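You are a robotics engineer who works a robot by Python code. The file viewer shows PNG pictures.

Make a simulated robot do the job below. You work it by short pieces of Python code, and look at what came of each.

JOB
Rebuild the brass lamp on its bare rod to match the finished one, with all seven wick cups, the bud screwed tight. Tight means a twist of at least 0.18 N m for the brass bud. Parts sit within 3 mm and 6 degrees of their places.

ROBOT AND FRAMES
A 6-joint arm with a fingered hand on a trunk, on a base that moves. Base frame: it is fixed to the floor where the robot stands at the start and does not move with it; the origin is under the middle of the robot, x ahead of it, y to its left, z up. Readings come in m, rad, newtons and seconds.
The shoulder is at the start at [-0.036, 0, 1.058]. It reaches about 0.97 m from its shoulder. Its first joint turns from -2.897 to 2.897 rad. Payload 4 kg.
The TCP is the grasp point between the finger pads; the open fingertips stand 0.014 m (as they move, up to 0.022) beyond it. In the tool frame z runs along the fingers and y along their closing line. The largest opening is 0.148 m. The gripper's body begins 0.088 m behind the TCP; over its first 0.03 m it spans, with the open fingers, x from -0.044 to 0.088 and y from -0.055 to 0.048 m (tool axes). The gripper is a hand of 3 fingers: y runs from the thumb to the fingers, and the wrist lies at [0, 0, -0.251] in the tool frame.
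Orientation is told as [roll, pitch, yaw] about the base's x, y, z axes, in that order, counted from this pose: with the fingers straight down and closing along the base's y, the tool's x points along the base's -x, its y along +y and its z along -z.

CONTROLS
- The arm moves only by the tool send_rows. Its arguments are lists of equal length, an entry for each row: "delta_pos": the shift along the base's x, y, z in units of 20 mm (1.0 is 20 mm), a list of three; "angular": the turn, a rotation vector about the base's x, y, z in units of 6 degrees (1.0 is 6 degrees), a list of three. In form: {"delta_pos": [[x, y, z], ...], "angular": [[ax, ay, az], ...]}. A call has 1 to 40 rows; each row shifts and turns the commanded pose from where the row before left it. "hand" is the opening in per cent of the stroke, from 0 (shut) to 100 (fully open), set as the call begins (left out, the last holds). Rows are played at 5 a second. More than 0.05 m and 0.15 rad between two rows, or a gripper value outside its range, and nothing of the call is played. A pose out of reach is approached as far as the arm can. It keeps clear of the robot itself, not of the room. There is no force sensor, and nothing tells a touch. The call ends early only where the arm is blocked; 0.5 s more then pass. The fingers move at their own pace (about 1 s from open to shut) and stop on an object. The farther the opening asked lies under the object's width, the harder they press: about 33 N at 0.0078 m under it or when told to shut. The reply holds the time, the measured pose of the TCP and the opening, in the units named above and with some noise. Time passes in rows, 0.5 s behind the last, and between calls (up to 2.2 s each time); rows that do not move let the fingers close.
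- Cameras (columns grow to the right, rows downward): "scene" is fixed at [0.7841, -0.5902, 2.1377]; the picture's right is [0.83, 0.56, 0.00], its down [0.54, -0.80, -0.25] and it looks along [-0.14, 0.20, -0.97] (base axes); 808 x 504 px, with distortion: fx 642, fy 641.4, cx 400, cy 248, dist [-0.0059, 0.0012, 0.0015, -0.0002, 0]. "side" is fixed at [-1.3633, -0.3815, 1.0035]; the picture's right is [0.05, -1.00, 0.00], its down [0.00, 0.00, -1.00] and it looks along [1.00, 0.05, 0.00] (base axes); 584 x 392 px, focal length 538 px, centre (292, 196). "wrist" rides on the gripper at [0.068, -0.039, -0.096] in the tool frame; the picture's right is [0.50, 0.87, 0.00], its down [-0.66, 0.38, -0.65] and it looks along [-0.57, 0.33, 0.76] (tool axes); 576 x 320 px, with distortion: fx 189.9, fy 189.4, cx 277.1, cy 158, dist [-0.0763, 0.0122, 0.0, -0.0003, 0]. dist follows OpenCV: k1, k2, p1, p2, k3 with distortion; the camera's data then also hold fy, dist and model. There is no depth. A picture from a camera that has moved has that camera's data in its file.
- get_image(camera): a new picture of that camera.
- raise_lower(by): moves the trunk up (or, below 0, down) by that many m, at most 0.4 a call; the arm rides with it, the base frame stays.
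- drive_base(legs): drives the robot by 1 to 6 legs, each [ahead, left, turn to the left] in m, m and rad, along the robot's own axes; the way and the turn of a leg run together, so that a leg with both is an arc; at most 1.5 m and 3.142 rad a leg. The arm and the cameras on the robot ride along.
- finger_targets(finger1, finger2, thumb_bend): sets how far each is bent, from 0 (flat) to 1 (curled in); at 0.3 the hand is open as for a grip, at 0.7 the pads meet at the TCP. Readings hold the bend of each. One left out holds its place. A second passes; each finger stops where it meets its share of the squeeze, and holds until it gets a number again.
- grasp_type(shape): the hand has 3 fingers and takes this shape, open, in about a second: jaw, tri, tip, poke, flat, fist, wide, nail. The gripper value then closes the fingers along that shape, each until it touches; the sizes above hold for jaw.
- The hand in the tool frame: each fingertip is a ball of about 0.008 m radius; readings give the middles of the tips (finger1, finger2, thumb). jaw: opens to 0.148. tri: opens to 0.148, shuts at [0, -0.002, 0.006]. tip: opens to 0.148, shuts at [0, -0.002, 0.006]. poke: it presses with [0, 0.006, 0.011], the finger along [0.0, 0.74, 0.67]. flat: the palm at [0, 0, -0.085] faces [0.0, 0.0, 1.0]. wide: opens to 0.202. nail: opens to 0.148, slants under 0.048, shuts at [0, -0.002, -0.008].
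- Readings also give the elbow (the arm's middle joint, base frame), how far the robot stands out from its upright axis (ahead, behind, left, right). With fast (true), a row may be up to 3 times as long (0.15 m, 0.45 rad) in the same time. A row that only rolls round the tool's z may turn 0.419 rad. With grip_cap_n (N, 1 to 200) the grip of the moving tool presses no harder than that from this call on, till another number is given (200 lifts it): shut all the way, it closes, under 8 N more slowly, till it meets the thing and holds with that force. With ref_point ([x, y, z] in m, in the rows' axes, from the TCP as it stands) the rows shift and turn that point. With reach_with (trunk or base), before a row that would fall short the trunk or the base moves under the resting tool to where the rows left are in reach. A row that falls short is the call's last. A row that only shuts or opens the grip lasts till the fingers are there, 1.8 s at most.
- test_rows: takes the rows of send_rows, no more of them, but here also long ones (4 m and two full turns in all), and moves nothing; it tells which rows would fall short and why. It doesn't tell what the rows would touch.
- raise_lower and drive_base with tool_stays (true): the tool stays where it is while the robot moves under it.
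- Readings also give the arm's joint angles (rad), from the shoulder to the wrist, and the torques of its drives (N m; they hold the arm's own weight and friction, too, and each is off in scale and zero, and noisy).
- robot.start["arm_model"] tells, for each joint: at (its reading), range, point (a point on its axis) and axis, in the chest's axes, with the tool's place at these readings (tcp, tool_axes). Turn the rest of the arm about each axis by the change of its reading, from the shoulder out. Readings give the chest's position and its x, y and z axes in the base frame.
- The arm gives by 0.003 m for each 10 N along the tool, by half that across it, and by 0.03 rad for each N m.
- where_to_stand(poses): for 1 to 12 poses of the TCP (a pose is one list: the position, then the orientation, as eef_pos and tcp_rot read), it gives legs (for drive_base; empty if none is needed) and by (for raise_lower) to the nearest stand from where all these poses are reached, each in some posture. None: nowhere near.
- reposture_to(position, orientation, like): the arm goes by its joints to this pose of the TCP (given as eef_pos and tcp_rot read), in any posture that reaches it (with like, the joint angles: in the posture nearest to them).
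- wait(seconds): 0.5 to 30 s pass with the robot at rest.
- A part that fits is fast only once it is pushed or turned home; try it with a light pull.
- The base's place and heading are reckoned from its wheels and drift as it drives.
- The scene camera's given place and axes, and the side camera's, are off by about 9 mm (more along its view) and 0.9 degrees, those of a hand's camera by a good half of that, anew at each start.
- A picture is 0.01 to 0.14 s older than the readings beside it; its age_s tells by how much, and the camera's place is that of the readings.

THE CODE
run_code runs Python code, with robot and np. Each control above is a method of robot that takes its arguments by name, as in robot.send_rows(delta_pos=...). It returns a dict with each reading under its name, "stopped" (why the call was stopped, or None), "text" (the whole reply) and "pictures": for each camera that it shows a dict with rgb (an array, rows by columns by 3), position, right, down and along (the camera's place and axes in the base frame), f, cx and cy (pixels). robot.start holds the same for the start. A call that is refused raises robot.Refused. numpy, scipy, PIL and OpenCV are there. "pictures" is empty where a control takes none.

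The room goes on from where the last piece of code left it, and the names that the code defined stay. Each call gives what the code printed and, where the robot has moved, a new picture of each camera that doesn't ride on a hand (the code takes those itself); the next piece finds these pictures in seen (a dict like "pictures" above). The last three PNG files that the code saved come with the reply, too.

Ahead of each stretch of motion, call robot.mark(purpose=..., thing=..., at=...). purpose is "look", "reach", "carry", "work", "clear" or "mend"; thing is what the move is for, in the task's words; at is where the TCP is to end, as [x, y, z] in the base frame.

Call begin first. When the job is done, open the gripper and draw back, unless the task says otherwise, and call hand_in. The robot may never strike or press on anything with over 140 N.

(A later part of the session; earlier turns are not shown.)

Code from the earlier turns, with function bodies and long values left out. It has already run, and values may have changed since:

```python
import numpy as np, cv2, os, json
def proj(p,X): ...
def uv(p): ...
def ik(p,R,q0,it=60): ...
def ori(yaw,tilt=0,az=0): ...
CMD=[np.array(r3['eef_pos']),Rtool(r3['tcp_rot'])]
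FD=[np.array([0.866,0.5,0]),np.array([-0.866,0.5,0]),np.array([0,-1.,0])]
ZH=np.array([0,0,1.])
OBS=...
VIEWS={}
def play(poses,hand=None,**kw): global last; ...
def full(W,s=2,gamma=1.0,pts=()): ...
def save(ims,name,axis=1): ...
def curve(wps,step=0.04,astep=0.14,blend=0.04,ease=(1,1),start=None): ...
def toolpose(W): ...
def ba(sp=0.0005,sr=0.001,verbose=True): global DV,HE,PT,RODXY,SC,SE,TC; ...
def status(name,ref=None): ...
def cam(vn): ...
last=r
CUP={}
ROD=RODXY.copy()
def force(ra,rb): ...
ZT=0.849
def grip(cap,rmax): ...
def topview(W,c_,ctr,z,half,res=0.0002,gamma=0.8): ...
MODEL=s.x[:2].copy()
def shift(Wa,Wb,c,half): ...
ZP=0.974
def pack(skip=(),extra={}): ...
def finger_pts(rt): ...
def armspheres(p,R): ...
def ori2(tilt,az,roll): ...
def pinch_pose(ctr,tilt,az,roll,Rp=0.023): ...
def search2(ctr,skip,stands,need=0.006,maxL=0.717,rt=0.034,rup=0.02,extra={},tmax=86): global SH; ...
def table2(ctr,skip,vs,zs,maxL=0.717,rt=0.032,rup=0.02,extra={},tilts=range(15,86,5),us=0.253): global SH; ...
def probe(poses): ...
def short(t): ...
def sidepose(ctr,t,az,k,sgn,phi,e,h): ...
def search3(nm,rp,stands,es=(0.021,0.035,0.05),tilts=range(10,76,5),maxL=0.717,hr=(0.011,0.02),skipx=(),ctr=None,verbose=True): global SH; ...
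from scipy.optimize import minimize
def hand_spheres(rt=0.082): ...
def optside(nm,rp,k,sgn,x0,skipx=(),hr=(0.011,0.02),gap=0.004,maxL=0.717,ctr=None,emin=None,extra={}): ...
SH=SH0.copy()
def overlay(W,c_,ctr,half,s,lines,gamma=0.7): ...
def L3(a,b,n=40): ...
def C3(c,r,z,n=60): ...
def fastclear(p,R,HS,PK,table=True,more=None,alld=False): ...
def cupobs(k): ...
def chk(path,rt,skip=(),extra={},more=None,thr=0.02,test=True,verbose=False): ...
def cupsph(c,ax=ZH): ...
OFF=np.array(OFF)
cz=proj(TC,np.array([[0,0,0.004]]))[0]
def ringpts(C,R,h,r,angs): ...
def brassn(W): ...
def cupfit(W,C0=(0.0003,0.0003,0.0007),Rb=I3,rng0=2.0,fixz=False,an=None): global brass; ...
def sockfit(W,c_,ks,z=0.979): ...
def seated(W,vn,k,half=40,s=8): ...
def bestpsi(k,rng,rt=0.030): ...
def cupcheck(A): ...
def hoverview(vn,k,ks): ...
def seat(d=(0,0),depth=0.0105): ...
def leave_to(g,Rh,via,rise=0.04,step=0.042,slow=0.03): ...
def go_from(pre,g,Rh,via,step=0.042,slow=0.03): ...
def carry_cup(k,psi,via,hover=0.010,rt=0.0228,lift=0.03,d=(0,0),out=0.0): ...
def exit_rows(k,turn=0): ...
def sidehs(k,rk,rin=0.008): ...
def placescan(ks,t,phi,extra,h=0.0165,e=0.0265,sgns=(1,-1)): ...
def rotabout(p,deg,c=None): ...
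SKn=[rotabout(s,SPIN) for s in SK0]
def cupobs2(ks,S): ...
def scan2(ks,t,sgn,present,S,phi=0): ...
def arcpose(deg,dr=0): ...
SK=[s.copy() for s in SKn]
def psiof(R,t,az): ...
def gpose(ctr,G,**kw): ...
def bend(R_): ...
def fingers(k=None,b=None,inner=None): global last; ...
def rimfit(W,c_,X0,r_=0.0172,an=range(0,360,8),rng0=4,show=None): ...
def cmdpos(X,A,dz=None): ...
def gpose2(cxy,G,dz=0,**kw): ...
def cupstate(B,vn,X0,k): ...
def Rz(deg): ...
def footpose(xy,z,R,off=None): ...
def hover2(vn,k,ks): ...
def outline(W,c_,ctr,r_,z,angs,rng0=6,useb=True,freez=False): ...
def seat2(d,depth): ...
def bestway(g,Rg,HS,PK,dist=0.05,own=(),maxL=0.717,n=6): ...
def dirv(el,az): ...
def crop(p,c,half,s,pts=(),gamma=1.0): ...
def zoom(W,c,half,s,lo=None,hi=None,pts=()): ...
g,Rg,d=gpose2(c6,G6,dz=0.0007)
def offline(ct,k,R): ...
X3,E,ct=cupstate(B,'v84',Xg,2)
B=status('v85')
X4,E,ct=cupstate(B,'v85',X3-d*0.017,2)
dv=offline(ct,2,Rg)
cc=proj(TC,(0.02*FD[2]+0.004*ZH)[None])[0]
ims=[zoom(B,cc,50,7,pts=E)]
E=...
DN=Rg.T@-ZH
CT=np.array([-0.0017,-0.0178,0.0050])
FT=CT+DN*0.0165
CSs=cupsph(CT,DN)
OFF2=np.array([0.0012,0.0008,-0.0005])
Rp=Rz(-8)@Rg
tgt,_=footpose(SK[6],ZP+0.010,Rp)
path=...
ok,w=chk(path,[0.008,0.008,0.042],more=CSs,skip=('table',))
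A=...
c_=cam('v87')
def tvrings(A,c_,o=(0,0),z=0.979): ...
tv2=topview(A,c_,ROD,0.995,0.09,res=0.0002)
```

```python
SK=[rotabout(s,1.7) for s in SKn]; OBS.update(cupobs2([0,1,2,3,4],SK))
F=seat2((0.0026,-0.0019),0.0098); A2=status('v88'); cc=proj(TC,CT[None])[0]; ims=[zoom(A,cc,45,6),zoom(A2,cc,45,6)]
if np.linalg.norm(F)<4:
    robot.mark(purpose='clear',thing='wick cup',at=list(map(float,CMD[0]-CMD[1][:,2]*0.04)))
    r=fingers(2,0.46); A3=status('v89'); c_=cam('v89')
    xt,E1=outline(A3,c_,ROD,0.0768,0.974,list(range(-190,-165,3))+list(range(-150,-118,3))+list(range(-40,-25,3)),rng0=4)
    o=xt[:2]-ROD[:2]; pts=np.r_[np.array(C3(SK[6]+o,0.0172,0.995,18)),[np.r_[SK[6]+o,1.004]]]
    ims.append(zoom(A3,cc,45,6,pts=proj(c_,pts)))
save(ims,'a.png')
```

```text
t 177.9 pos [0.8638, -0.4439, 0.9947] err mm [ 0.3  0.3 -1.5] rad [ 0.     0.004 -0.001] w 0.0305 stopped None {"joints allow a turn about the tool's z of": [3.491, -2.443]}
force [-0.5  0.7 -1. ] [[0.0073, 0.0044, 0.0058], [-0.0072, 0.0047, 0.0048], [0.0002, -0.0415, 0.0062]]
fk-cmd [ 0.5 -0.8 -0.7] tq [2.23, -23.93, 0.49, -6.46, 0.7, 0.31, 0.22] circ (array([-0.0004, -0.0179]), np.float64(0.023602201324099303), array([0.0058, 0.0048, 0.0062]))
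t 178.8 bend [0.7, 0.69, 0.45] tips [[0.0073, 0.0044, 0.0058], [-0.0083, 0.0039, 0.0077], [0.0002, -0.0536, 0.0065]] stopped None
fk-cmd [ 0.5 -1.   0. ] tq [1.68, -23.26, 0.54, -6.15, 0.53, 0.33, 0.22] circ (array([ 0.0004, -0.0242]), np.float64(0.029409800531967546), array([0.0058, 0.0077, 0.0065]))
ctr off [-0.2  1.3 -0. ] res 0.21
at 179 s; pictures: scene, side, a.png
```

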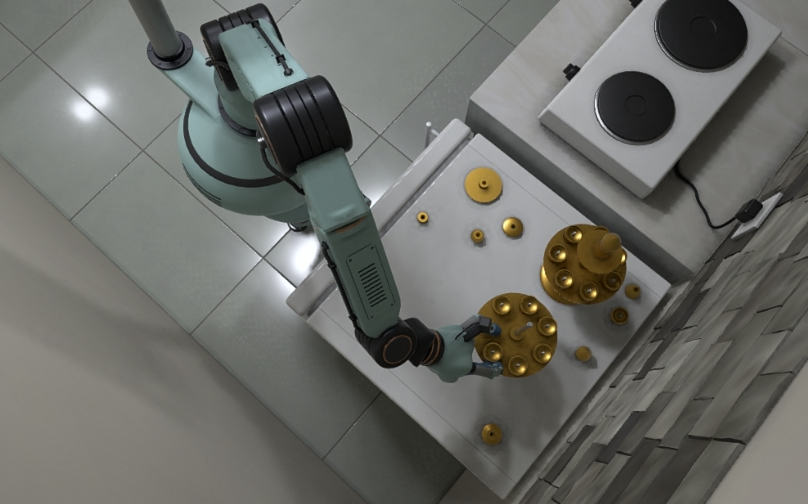

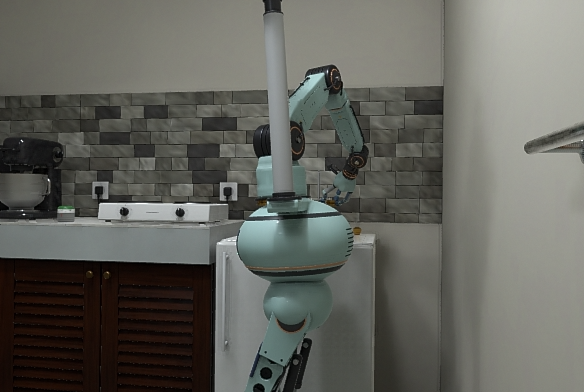

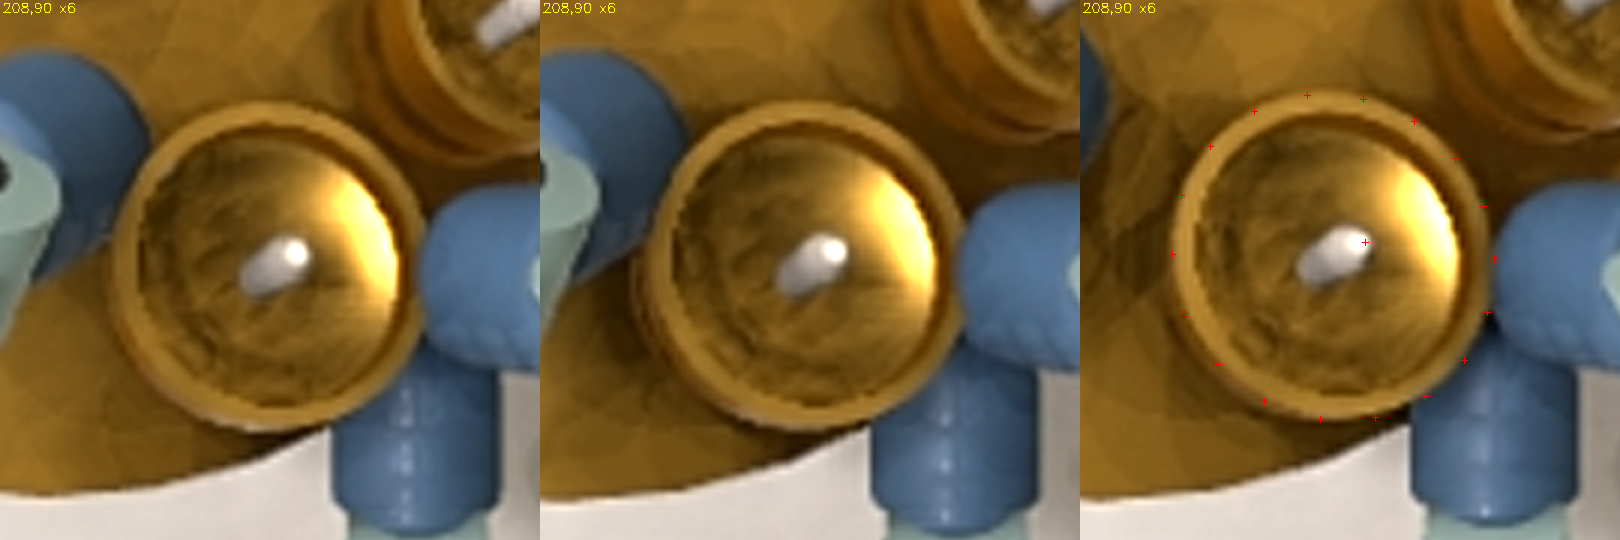

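```python
OBS.update(cupobs2([6],SK))
# check model tray, bud, cup7, cone in close views
for vn,angs in (('v53',range(-150,-75,4)),('v58',range(-160,-95,4)),('v78',range(-100,-40,4))):
    W=VIEWS[vn]; c_=cam(vn)
    x,E=outline(W,c_,MODEL,0.077,0.970,list(angs),rng0=4)
ims=[]
for vn in ('v51','v75','v53','v78'):
    W=VIEWS[vn]; c_=cam(vn)
    pts=np.r_[np.array(C3(OBS['bud'][0],0.012,ZT,12)),[np.r_[OBS['bud'][0],0.892]],np.array(C3(OBS['bud'][0],0.014,ZT+0.02,12))]
    ims.append(zoom(W,proj(c_,np.r_[OBS['bud'][0],0.868][None])[0],35,6,pts=proj(c_,pts)))
save(ims,'a.png')
PK=pack(('bud',)); HS=hand_spheres(0.029); Xb=OBS['bud'][0]
for t in (18,20,22,24):
    res=[]
    for az in range(-30,21,2):
        for yaw in range(-240,60,5):
            R=ori(yaw,t,az); p=np.r_[Xb,ZT+0.0145]-R[:,2]*0.0055
            if np.linalg.norm(p-R[:,2]*0.251-SH)>0.7175: break
            c,n_,L,tb=fastclear(p,R,HS,PK); res.append((round(float(c)*1e3,1),n_,az,yaw,round(float(L),4),round(float(tb)*1e3,1)))
    res.sort(reverse=True); print(t,res[:7])
```

```text
ctr off [1.2 1.6 0. ] res 0.07
ctr off [ 1.1 -0.1  0. ] res 0.11
ctr off [-2.8  3.9  0. ] res 0.18
18 [(6.3, 'mtray', -12, -145, 0.7165, -0.6), (6.3, 'mtray', -12, -205, 0.7165, -2.6), (6.2, 'tray', -12, -200, 0.7165, -2.3), (6.0, 'mtray', -12, -150, 0.7165, 0.0), (6.0, 'mtray', -12, -210, 0.7165, -2.8), (6.0, 'mtray', -14, -200, 0.7169, -2.2), (6.0, 'mtray', -16, -195, 0.7175, -1.7)]
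20 [(4.2, 'mtray', -20, -185, 0.7111, -1.0), (4.1, 'mtray', -18, -190, 0.7102, -1.8), (4.0, 'tray', -20, -180, 0.7111, -0.4), (4.0, 'tray', -20, -240, 0.7111, -3.8), (4.0, 'mtray', -12, -145, 0.7084, -1.3), (4.0, 'mtray', -12, -205, 0.7084, -3.5), (3.8, 'tray', -12, -200, 0.7084, -3.2)]
22 [(2.1, 'tray', -14, -195, 0.701, -3.5), (2.1, 'mtray', -18, -190, 0.7025, -2.6), (2.0, 'tray', -16, -190, 0.7017, -2.8), (2.0, 'mtray', -16, -195, 0.7017, -3.3), (1.9, 'tray', -18, -185, 0.7025, -1.9), (1.8, 'mtray', -14, -200, 0.701, -3.9), (1.8, 'mtray', -20, -185, 0.7034, -1.7)]
24 [(0.9, 'tray', -16, -70, 0.694, -3.5), (0.9, 'tray', -16, -190, 0.694, -3.5), (0.7, 'tray', -16, -10, 0.694, -4.8), (0.6, 'mtray', -16, -15, 0.694, -4.3), (0.6, 'mtray', -16, -75, 0.694, -4.1), (0.6, 'mtray', -16, -195, 0.694, -4.1), (0.5, 'tray', -14, -20, 0.6933, -3.5)]
at 179 s; pictures: a.png
```

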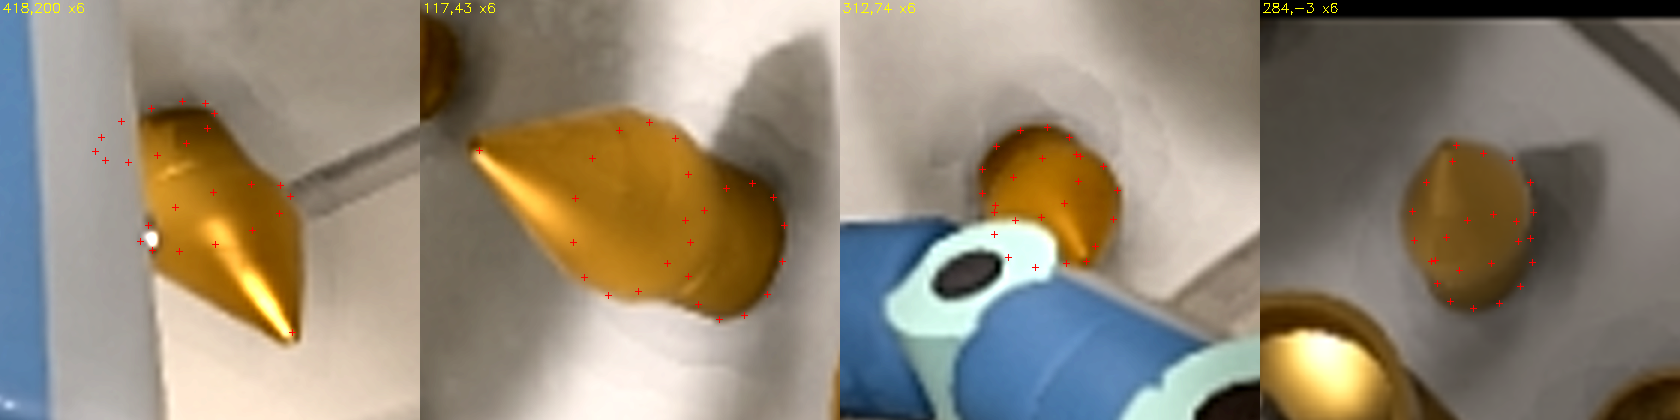

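```python
OBS['tray']=(OBS['tray'][0],0.0773)+OBS['tray'][2:]; OBS['mtray']=(np.array(MODEL[:2]),0.0773,0.966,0.979)
for j in range(7):
    a=np.radians(-7.6+j*360/7); c=np.array(MODEL[:2])+0.056*np.array([np.cos(a),np.sin(a)]); OBS['m%d'%j]=(c,0.018,0.975,0.996)
PK=pack(('bud',)); HS=hand_spheres(0.029)
def evb(x,show=False):
    t,az,yaw,dx,dy=x; R=ori(yaw,t,az); g=np.r_[Xb,ZT+0.016]-R[:,2]*0.0055; m=(9,'');Lm=0
    for s in np.linspace(0,0.16,17):
        p=g+np.array([dx,dy,0])*1e-3*min(1,s/0.06)+[0,0,s]
        c,n_,L,tb=fastclear(p,R,HS,PK); m=min(m,(c,n_)); Lm=max(Lm,L)
        if show: print(round(s,2),round(c*1e3,1),n_,round(L,4),round(tb*1e3,1))
    return -m[0]*1e3+5e3*max(0,Lm-0.717)
for y0 in (-150,-30,-90,-210):
    x0=np.array([18.5,-12,y0,0,0.]); r_=minimize(evb,x0,method='Nelder-Mead',options=dict(initial_simplex=np.r_[[x0],x0+np.diag([1,4,8,-3,4])],maxfev=220,xatol=0.2,fatol=0.05)); print(np.round(r_.x,1),round(r_.fun,1))
    if y0==-150: xb=r_.x
evb(xb,True)
```

```text
[  18.6  -13.1 -140.9   -2.2   -3.2] -6.2
[ 19.5 -10.9 -43.9  -2.3   2.4] -0.2
[ 19.  -11.5 -46.8  -0.1  -7.6] 0.4
[  17.8  -11.3 -208.8   -4.7    0.5] -6.9
0.0 6.3 mtray 0.7142 0.2
0.01 6.3 tray 0.7131 10.2
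0.02 6.7 tray 0.7122 20.2
0.03 7.9 tray 0.7113 30.2
0.04 10.1 mtray 0.7107 40.2
0.05 9.4 mtray 0.7101 50.2
0.06 8.0 mtray 0.7098 60.2
0.07 6.2 mtray 0.7098 70.2
0.08 6.2 mtray 0.71 80.2
0.09 7.5 mtray 0.7104 90.2
0.1 9.6 m6 0.7109 100.2
0.11 11.8 m6 0.7115 110.2
0.12 17.4 m6 0.7123 120.2
0.13 23.0 m6 0.7132 130.2
0.14 27.2 wall 0.7143 140.2
0.15 27.2 wall 0.7155 150.2
0.16 27.2 wall 0.7168 160.2
at 179 s; pictures: none, as the robot has not moved
```

```python
Rb_=ori(-141,18.6,-13); gb=np.r_[Xb,ZT+0.0165]-Rb_[:,2]*0.0055-OFF2
top=gb+[-0.0022,-0.0032,0.165]
p0=CMD[0].copy(); R_=CMD[1].copy(); dn=R_@FD[2]
pre=[(p0-dn*0.003-R_[:,2]*0.005+[0,0,0.004],R_),(p0-dn*0.004-R_[:,2]*0.016+[0,0,0.018],R_)]
path=pre+curve([(np.array([0.862,-0.475,1.05]),ori(-152,41,20)),(np.array([0.94,-0.46,1.055]),ori(-147,29,8)),(np.array([1.005,-0.39,1.045]),ori(-143,21.5,-6)),(top,Rb_)],step=0.04,astep=0.13,blend=0.04,start=pre[-1],ease=(0,1))
ok,w=chk(path,[0.008,0.008,0.054],skip=('s6',))
```

```text
rows 10 clear {'rod': (13.0, 5), 'tray': (1.8, 0), 'hub': (17.9, 0), 's0': (15.6, 0), 's6w': (11.9, 0)} L 0.7171 j7 [-0.54  0.82] j6min 0.66 dq 0.29
every row is in reach
at 179 s; pictures: scene, side
```

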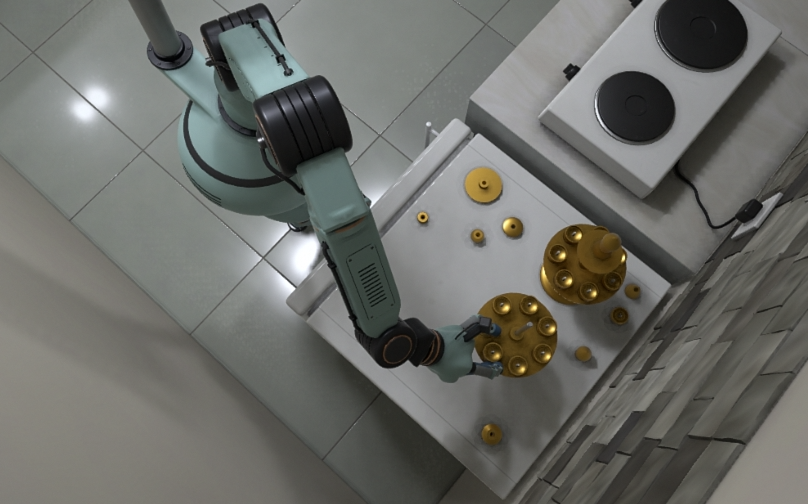

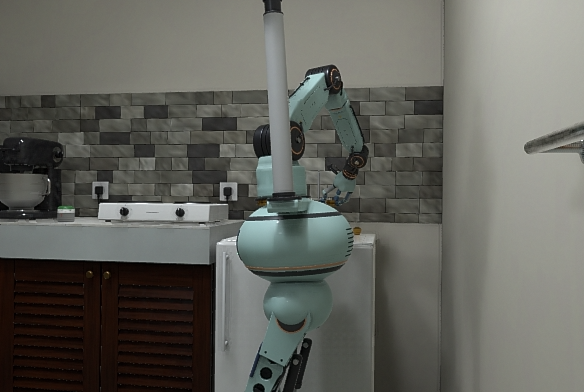

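```python
path=pre+curve([(np.array([0.864,-0.48,1.05]),ori(-152,41,20)),(np.array([0.945,-0.468,1.055]),ori(-147,30,8)),(np.array([1.01,-0.395,1.045]),ori(-143,23,-6)),(top,Rb_)],step=0.034,astep=0.12,blend=0.04,start=pre[-1],ease=(0,1))
ok,w=chk(path,[0.008,0.008,0.054],skip=('s6',))
if ok:
    robot.mark(purpose='reach',thing='brass bud',at=list(map(float,gb)))
    r=play(path); A=status('v90'); c_=cam('v90'); print('toolpose-cmd',np.round((toolpose(A)[0]-CMD[0])*1e3,1))
    pts=np.r_[np.array(C3(ROD,0.0768,0.974,70)),np.array(C3(MODEL,0.0768,0.974,70)),np.array(C3(Xb,0.0145,0.87,12)),[np.r_[Xb,0.892]],np.array(C3(CUP['cup7'],0.0172,0.87,12)),np.array(C3(OBS['cone'][0],0.015,ZT,12))]
    save(full(A,3,pts=proj(c_,pts)),'a.png')
```

```text
rows 12 clear {'tray': (1.8, 0), 'hub': (17.9, 0), 's0': (15.6, 0), 's6w': (11.9, 0)} L 0.7171 j7 [-0.54  0.82] j6min 0.67 dq 0.24
every row is in reach
t 181.6 pos [1.0118, -0.3125, 1.036] err mm [ 0.5 -0.5 -0.2] rad [-0.003 -0.002 -0.006] w 0.0425 stopped None {"joints allow a turn about the tool's z of": [2.094, -3.84]}
fk-cmd [ 1.3 -1.2 -0.3] tq [2.21, -28.06, 0.68, -7.46, 0.13, -0.45, 0.21] circ (array([-0.0011, -0.0239]), np.float64(0.028967242947936882), array([0.006 , 0.0066, 0.0066]))
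toolpose-cmd [ 1.2  2.4 -0.6]
at 182 s; pictures: scene, side, a.png
```

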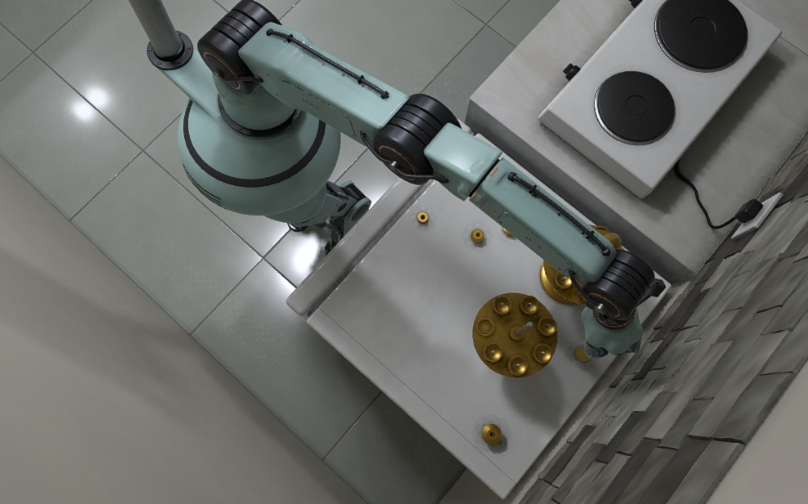

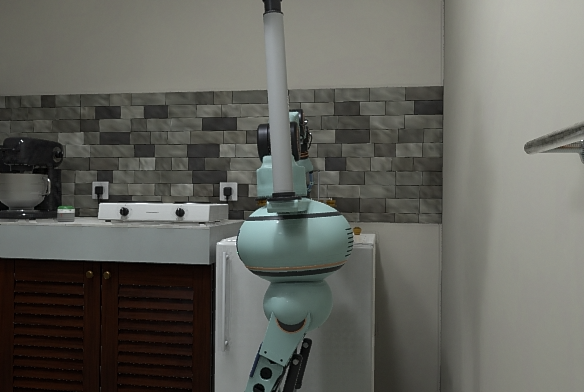

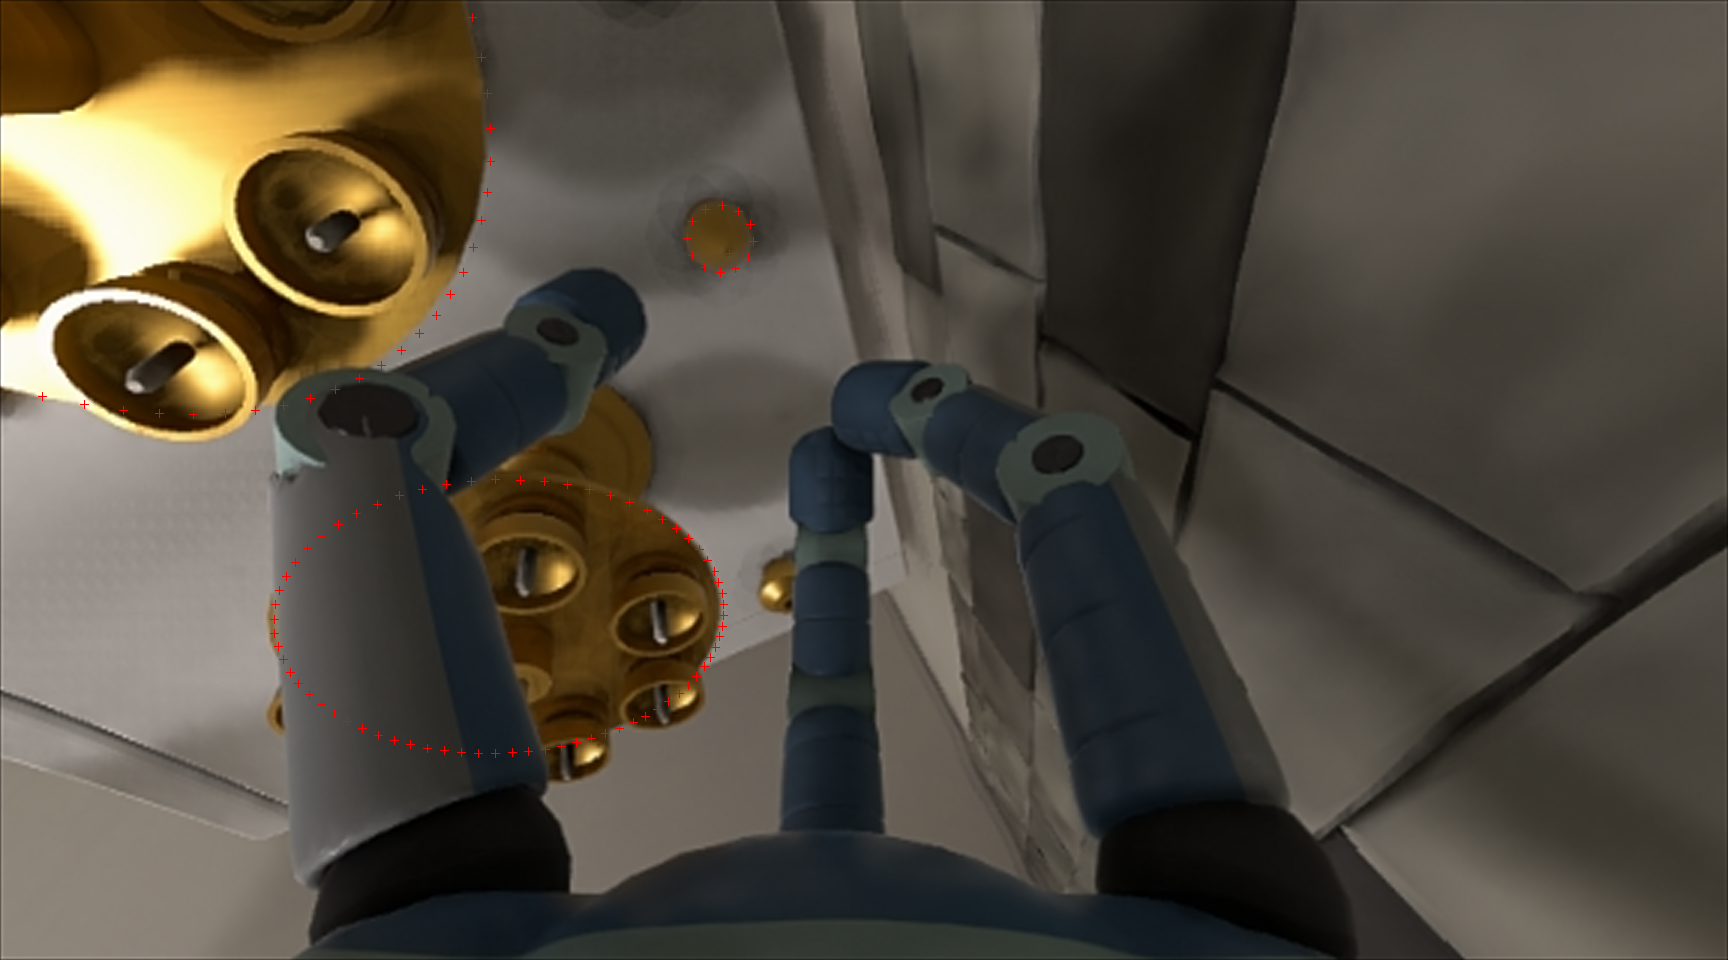

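```python
xm,_=outline(A,c_,MODEL,0.0768,0.974,range(-50,12,3),rng0=3); xr,_=outline(A,c_,ROD,0.0768,0.974,range(-20,45,3),rng0=3); xb_,_=outline(A,c_,Xb,0.0145,0.870,range(0,360,15),rng0=3)
OFF3=toolpose(A)[0]-CMD[0]-np.r_[(xb_[:2]-Xb)*0.7,0]; OFF3[2]=-0.0005; print(OFF3)
gb=np.r_[Xb,ZT+0.0165]-Rb_[:,2]*0.0055-OFF3
path=[(gb+np.array([-0.0022,-0.0032,0])*min(1,s/0.06)+[0,0,s],Rb_) for s in (0.16,0.15,0.133,0.112,0.09,0.068,0.047,0.029,0.015,0.005,0)]
_o=OFF; OFF=OFF3; ok,w=chk(path,0.029); OFF=_o
if ok:
    r0=last; r=play(path,hand=28,grip_cap_n=12); print('force',force(r0,r)); A=status('v91'); c_=cam('v91')
    pts=np.r_[np.array(C3(MODEL,0.0768,0.970,70)),np.array(C3(Xb,0.0145,0.87,12)),[np.r_[Xb,0.892]],np.array(C3(CUP['cup7'],0.0172,0.87,12))]
    save([full(A,2,pts=proj(c_,pts)),zoom(A,cz,40,8,pts=proj(c_,pts))],'a.png')
```

```text
ctr off [-0.4  1.7 -0. ] res 0.05
ctr off [-0.   6.1  0. ] res 0.13
ctr off [-1.7  2.1 -0. ] res 0.33
[ 0.0024  0.0009 -0.0005]
rows 11 clear {'mtray': (6.2, 5), 'bud': (4.4, 8), 'tray': (6.2, 9), 's2': (9.8, 7), 'm0': (12.2, 8), 'm6': (9.6, 4), 'table': (0.7, 10)} L 0.7182 j7 [0.81 0.83] j6min 0.86 dq 0.04
every row is in reach
t 184.3 pos [1.0126, -0.3087, 0.872] err mm [0.3 0.3 0.8] rad [-0.    -0.002 -0.004] w 0.0398 stopped None {"joints allow a turn about the tool's z of": [2.094, -3.84]}
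force [0.5 0.3 2.7]
fk-cmd [0.6 0.3 0.9] tq [2.35, -26.41, 0.44, -5.56, 0.12, -0.18, 0.13] circ (array([0.001 , 0.0008]), np.float64(0.027520103208729867), array([0.0054, 0.0055, 0.005 ]))
at 184 s; pictures: scene, side, a.png
```

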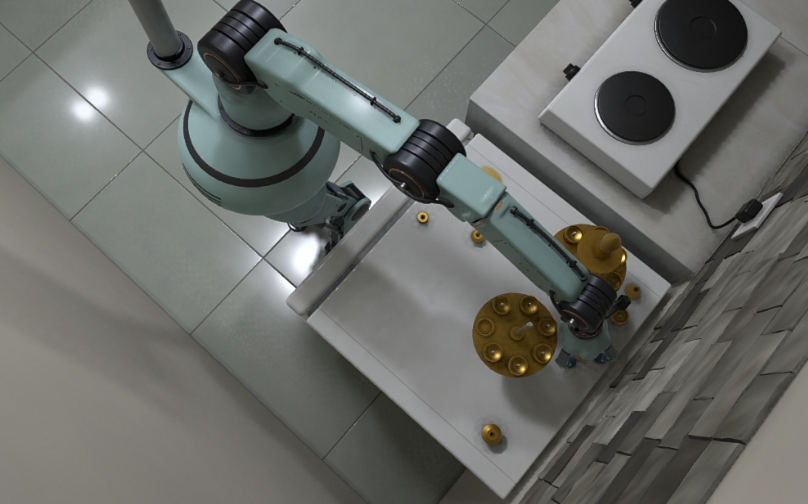

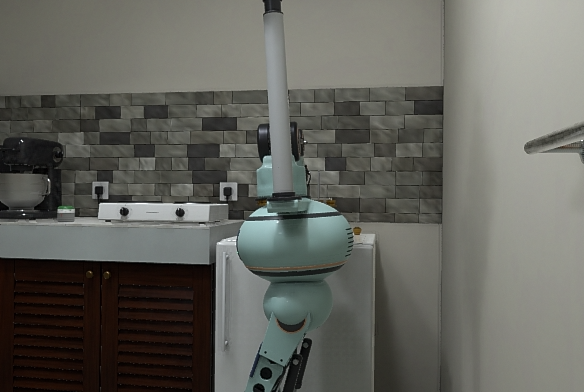

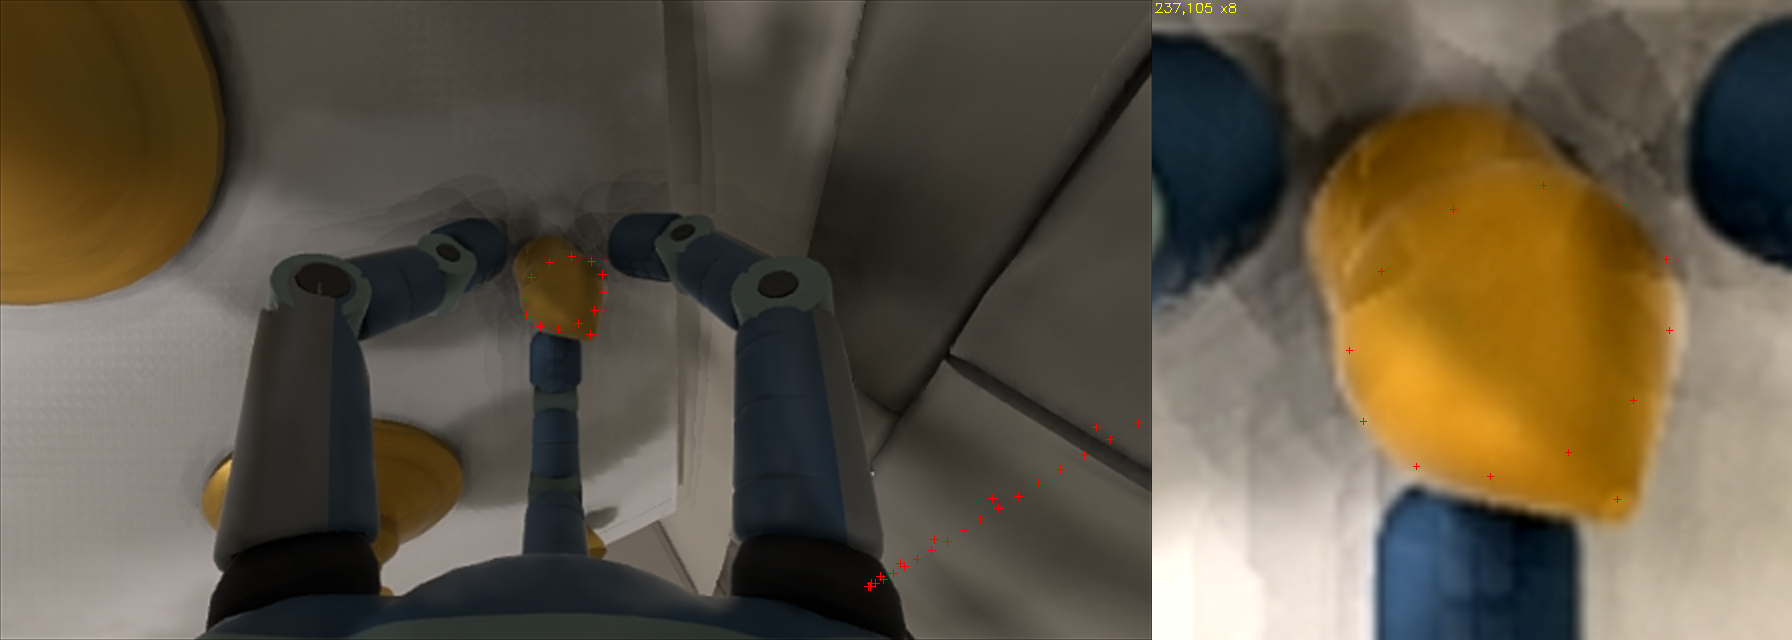

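```python
okg=grip(14,0.0235); B=status('v92')
robot.mark(purpose='carry',thing='brass bud',at=[0.76,-0.40,0.872])
p0=CMD[0].copy(); R_=CMD[1].copy(); ims=[zoom(A,cz,40,7),zoom(B,cz,40,7)]
if okg:
    r=play([(p0+[0,0,0.004],R_),(p0+[0,0,0.011],R_)]); B2=status('v93'); ims.append(zoom(B2,cz,40,7))
save(ims,'a.png')
```

```text
t 185.8 pos [1.0131, -0.3091, 0.8704] err mm [ 0.8 -0.1 -0.8] rad [-0.004 -0.003 -0.004] w 0.0229 stopped None {"joints allow a turn about the tool's z of": [2.094, -3.84]}
grip [0.0002 0.0017] 0.0188 [0.0063 0.0065 0.0045]
fk-cmd [ 0.7  0.  -1.3] tq [1.75, -29.19, 0.7, -6.81, 0.09, -0.32, 0.22] circ (array([0.0002, 0.0017]), np.float64(0.018761059712860195), array([0.0063, 0.0065, 0.0045]))
t 186.7 pos [1.0135, -0.3097, 0.8804] err mm [ 1.2 -0.7 -1.8] rad [-0.003 -0.004 -0.006] w 0.0228 stopped None {"joints allow a turn about the tool's z of": [2.094, -3.84]}
fk-cmd [ 1.1  0.1 -2. ] tq [1.82, -31.05, 0.45, -7.43, 0.07, -0.65, 0.25] circ (array([0.0002, 0.0014]), np.float64(0.018884642811406862), array([0.0063, 0.0065, 0.0053]))
at 187 s; pictures: scene, side, a.png
```

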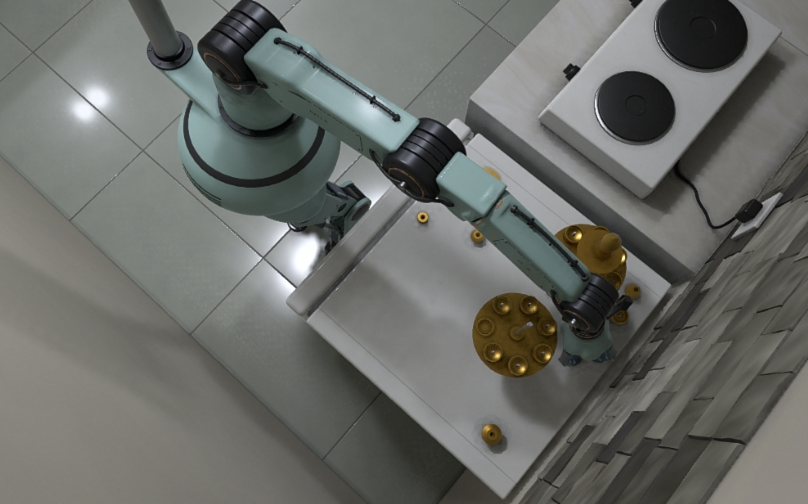

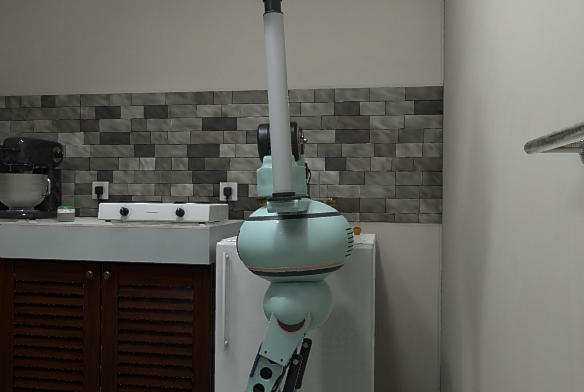

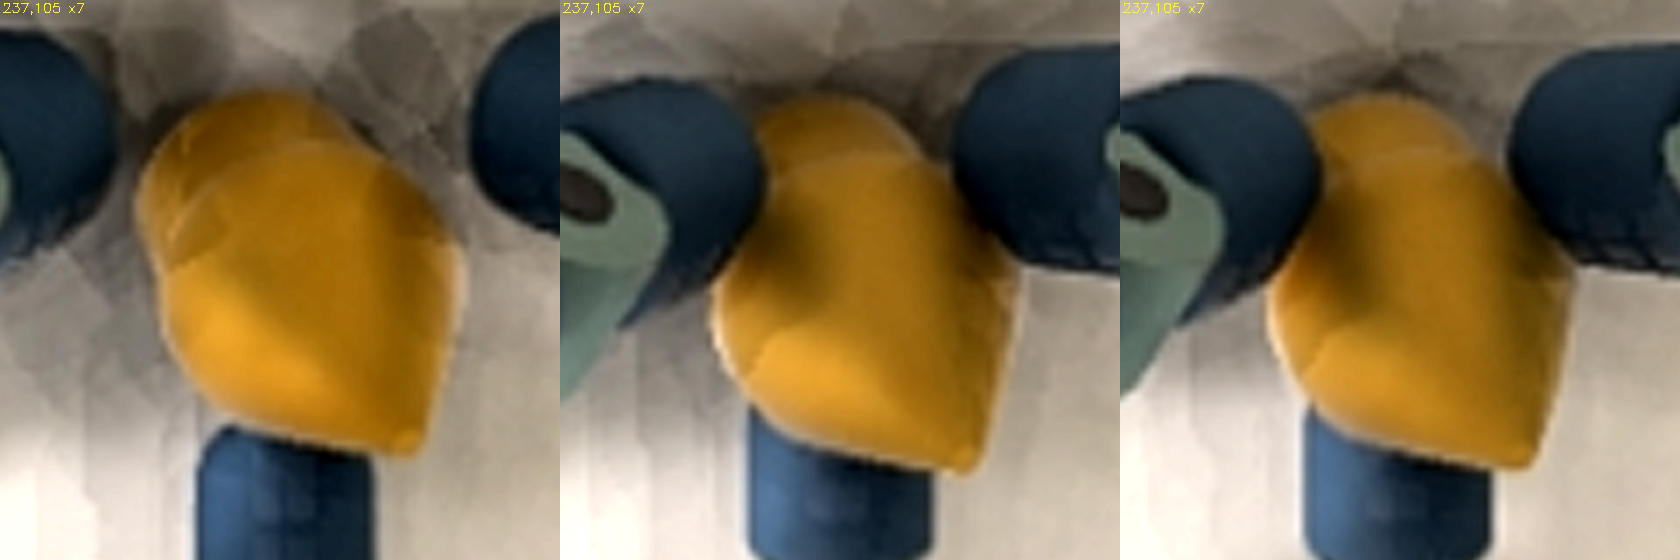

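```python
OBS.pop('bud',None)
DNb=Rb_.T@-ZH; BS=np.array([np.r_[0.0055*ZH+DNb*s,rr] for s,rr in ((0.009,0.0085),(-0.003,0.0145),(-0.018,0.007))]+[np.r_[0.0055*ZH+DNb*0.012+0.008*np.array([np.cos(a),np.sin(a),0]),0.005] for a in np.radians(range(0,360,60))])
PARK=np.array([0.735,-0.325]); gp=np.r_[PARK,ZT+0.0165]-Rb_[:,2]*0.0055-np.array([0.0018,0.0015,-0.0005])+[0,0,-0.0003]
pre=[(gb+np.array([-0.0022,-0.0032,0])*min(1,s/0.06)+[0,0,s],Rb_) for s in (0.024,0.046,0.07,0.095,0.12,0.145)]
path=go_from(pre,gp,Rb_,[(gb+[-0.008,0,0.18],Rb_),(np.array([0.94,-0.298,1.06]),Rb_),(np.array([0.86,-0.29,1.06]),Rb_),(np.array([0.755,-0.31,1.04]),Rb_)],step=0.038)
path=path[:-3]+[(gp+[0,0,z],Rb_) for z in (0.014,0.005,0.0012,0)]
_o=OFF; OFF=OFF3; ok,w=chk(path,0.019,more=BS,skip=('table',),verbose=True); OFF=_o
```

```text
0 [ 1.011 -0.31   0.895] [1.47 1.32 0.62 0.02 0.88 0.83] tray 0.0072
1 [ 1.011 -0.311  0.917] [1.47 1.28 0.64 0.02 0.9  0.82] s2 0.0113
2 [ 1.01  -0.312  0.941] [1.48 1.24 0.64 0.02 0.93 0.82] mtray 0.0109
3 [ 1.01  -0.312  0.966] [1.48 1.21 0.63 0.02 0.97 0.82] mtray 0.0138
4 [ 1.01  -0.312  0.991] [1.48 1.19 0.61 0.02 1.02 0.82] m6 0.0211
5 [ 1.01  -0.312  1.016] [1.48 1.17 0.57 0.02 1.07 0.82] wall 0.0307
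6 [ 1.007 -0.311  1.034] [1.48 1.14 0.58 0.02 1.09 0.82] wall 0.0339
7 [ 0.979 -0.305  1.054] [1.48 0.97 0.85 0.02 0.99 0.82] mdisc 0.0297
8 [ 0.943 -0.299  1.059] [1.48 0.83 1.11 0.02 0.87 0.82] mtop 0.0033
9 [ 0.906 -0.295  1.06 ] [1.47 0.72 1.32 0.02 0.78 0.82] mtop -0.0077
10 [ 0.869 -0.293  1.059] [1.47 0.62 1.5  0.03 0.69 0.81] mtop 0.0189
11 [ 0.833 -0.295  1.055] [1.48 0.54 1.66 0.04 0.61 0.8 ] s3w 0.0399
12 [ 0.797 -0.302  1.048] [1.5  0.48 1.8  0.05 0.54 0.77] s4 0.0388
13 [ 0.764 -0.309  1.034] [1.52 0.43 1.93 0.07 0.46 0.73] s4 0.046
14 [ 0.743 -0.314  1.005] [1.53 0.44 2.02 0.11 0.35 0.68] s4 0.0444
15 [ 0.731 -0.317  0.97 ] [1.54 0.49 2.08 0.16 0.25 0.62] tray 0.043
16 [ 0.719 -0.321  0.935] [1.55 0.56 2.12 0.29 0.14 0.49] tray 0.0482
17 [ 0.721 -0.322  0.917] [1.55 0.6  2.12 0.39 0.11 0.38] table 0.043
18 [ 0.722 -0.324  0.899] [1.55 0.65 2.11 0.58 0.07 0.19] table 0.0251
19 [ 0.731 -0.326  0.885] [1.54 0.7  2.07 0.67 0.06 0.1 ] table 0.0107
20 [ 0.731 -0.326  0.876] [ 1.54  0.72  2.07  0.89  0.05 -0.12] table 0.0017
21 [ 0.731 -0.326  0.872] [ 1.54  0.73  2.06  1.02  0.05 -0.25] table -0.0021
22 [ 0.731 -0.326  0.871] [ 1.54  0.73  2.06  1.06  0.04 -0.29] table -0.0033
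rows 23 clear {'mtray': (7.1, 0), 'rod': (19.6, 9), 'tray': (6.8, 0), 'mtop': (-9.1, 9), 's2': (9.8, 1), 'm0': (12.2, 0), 'm6': (10.3, 0)} L 0.7148 j7 [-0.29  0.83] j6min 0.04 dq 0.27
every row is in reach
at 187 s; pictures: scene, side
```

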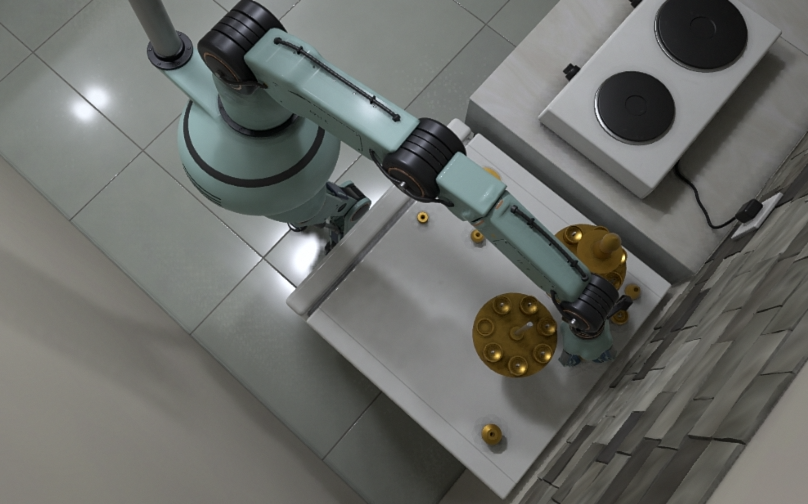

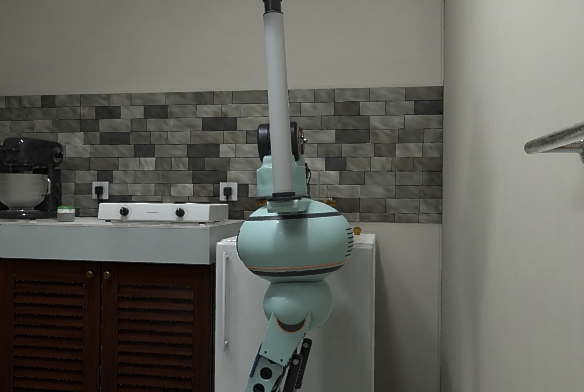

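```python
PARK=np.array([0.835,-0.525]); gp=np.r_[PARK,ZT+0.0165]-Rb_[:,2]*0.0055-np.array([0.0015,0.0008,-0.0007])+[0,0,0.0000]
path=pre+curve([(gb+[-0.003,-0.004,0.17],Rb_),(np.array([0.992,-0.40,1.04]),Rb_),(np.array([0.925,-0.50,1.03]),Rb_),(gp+[0.012,-0.003,0.10],Rb_),(gp+[0,0,0.028],Rb_)],step=0.036,blend=[0.02,0.04,0.04,0.04],start=pre[-1],ease=(0,0))+[(gp+[0,0,z],Rb_) for z in (0.012,0.004,0.001,0)]
_o=OFF; OFF=OFF3; ok,w=chk(path,0.019,more=BS,skip=('table',)); OFF=_o
if ok and w>0.005:
    robot.mark(purpose='carry',thing='brass bud',at=list(map(float,gp)))
    r0=last; r=play(path); A=status('v94')
    save([zoom(B2,cz,40,7),zoom(A,cz,40,7)],'a.png')
```

```text
rows 22 clear {'mtray': (7.1, 0), 'tray': (-15.8, 20), 's2': (9.8, 1), 's6': (-5.0, 18), 's6w': (8.8, 17), 'm0': (12.2, 0), 'm6': (10.3, 0)} L 0.7159 j7 [0.15 0.83] j6min 0.42 dq 0.13
every row is in reach
at 187 s; pictures: scene, side
```

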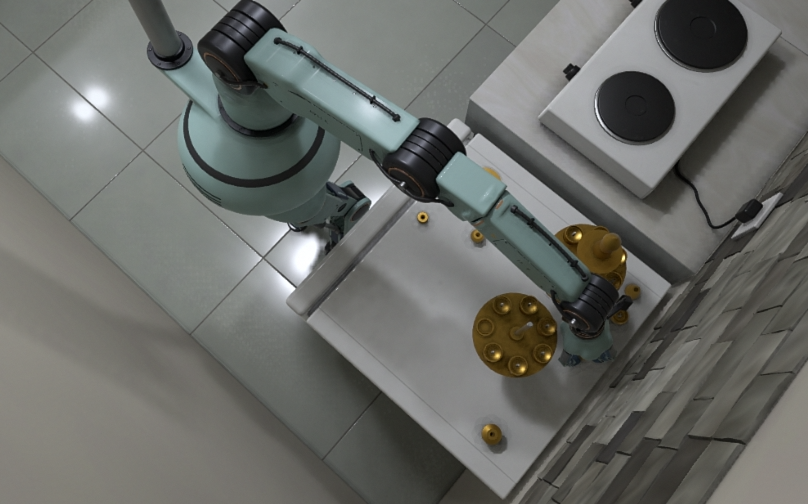

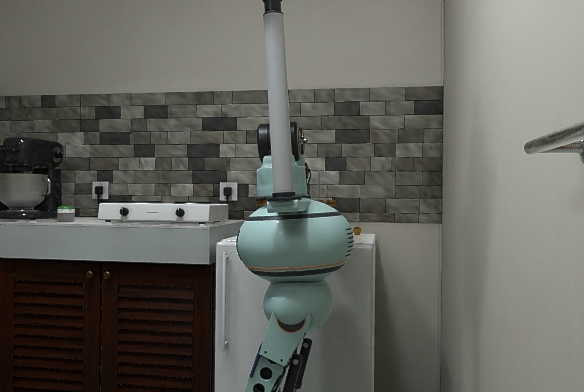

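```python
PK=pack(()); HS=hand_spheres(0.029)
for P in ((0.835,-0.525),(0.835,-0.55),(0.80,-0.53),(0.78,-0.52),(0.76,-0.50),(0.85,-0.56)):
    out=[]
    for dz in (-40,-25,0,15,30,45,60):
        R=Rz(dz)@Rb_; g_=np.r_[P,ZT+0.0165]-R[:,2]*0.0055
        c=min(fastclear(g_+[0,0,s],R,HS,PK)[0] for s in np.linspace(0,0.14,8)); qj=ik(g_,R,last['joint angles'])[0]
        out.append('%d:%.0f/%.2f'%(dz,c*1e3,qj[5]))
    print(P,uv(np.r_[P,0])[:2],' '.join(out))
```

```text
(0.835, -0.525) [ 0.8893 -0.4266] -40:-11/0.48 -25:-21/0.41 0:-15/0.42 15:3/0.50 30:25/0.62 45:33/0.75 60:32/0.89
(0.835, -0.55) [ 0.8921 -0.4514] -40:14/0.50 -25:2/0.43 0:6/0.46 15:22/0.54 30:43/0.66 45:57/0.80 60:56/0.95
(0.8, -0.53) [ 0.8551 -0.4356] -40:-4/0.40 -25:-7/0.33 0:12/0.36 15:33/0.45 30:51/0.56 45:49/0.69 60:50/0.83
(0.78, -0.52) [ 0.8341 -0.4279] -40:-6/0.34 -25:-3/0.27 0:23/0.31 15:45/0.40 30:50/0.52 45:50/0.64 60:53/0.78
(0.76, -0.5) [ 0.8119 -0.4103] -40:-9/0.29 -25:1/0.21 0:33/0.25 15:48/0.35 30:46/0.46 45:48/0.59 60:53/0.71
(0.85, -0.56) [ 0.9082 -0.4597] -40:26/0.55 -25:12/0.49 0:10/0.51 15:22/0.59 30:42/0.71 45:50/0.85 60:58/1.01
at 187 s; pictures: none, as the robot has not moved
```

```python
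PARK=np.array([0.822,-0.533]); Rp=Rz(28)@Rb_; gp=np.r_[PARK,ZT+0.0165]-Rp[:,2]*0.0055-np.array([0.0015,0.0008,-0.0007])
path=pre+curve([(gb+[-0.003,-0.004,0.17],Rb_),(np.array([0.992,-0.40,1.04]),Rz(2)@Rb_),(np.array([0.925,-0.505,1.03]),Rz(14)@Rb_),(gp+[0.012,-0.003,0.10],Rz(26)@Rb_),(gp+[0,0,0.028],Rp)],step=0.036,blend=[0.02,0.04,0.04,0.04],start=pre[-1],ease=(0,0))+[(gp+[0,0,z],Rp) for z in (0.012,0.004,0.001,0)]
_o=OFF; OFF=OFF3; ok,w=chk(path,0.019,more=BS,skip=('table',)); OFF=_o
if ok and w>0.005:
    robot.mark(purpose='carry',thing='brass bud',at=list(map(float,gp)))
    r0=last; r=play(path); A=status('v94')
    save([zoom(B2,cz,40,7),zoom(A,cz,40,7)],'a.png')
```

```text
rows 22 clear {'mtray': (7.1, 0), 'tray': (6.8, 0), 's2': (9.8, 1), 'm0': (12.2, 0), 'm6': (10.3, 0)} L 0.7157 j7 [-0.56  0.83] j6min 0.59 dq 0.15
every row is in reach
t 191.6 pos [0.8207, -0.5319, 0.8712] err mm [ 1.9  2.4 -0.2] rad [ 0.005  0.    -0.003] w 0.0226 stopped None {"joints allow a turn about the tool's z of": [3.491, -2.443]}
fk-cmd [2.  1.2 0.1] tq [2.14, -25.87, 0.66, -6.55, 0.24, -0.07, 0.26] circ (array([-0.    ,  0.0018]), np.float64(0.01893235657954986), array([0.0063, 0.0064, 0.0044]))
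at 192 s; pictures: scene, side, a.png
```

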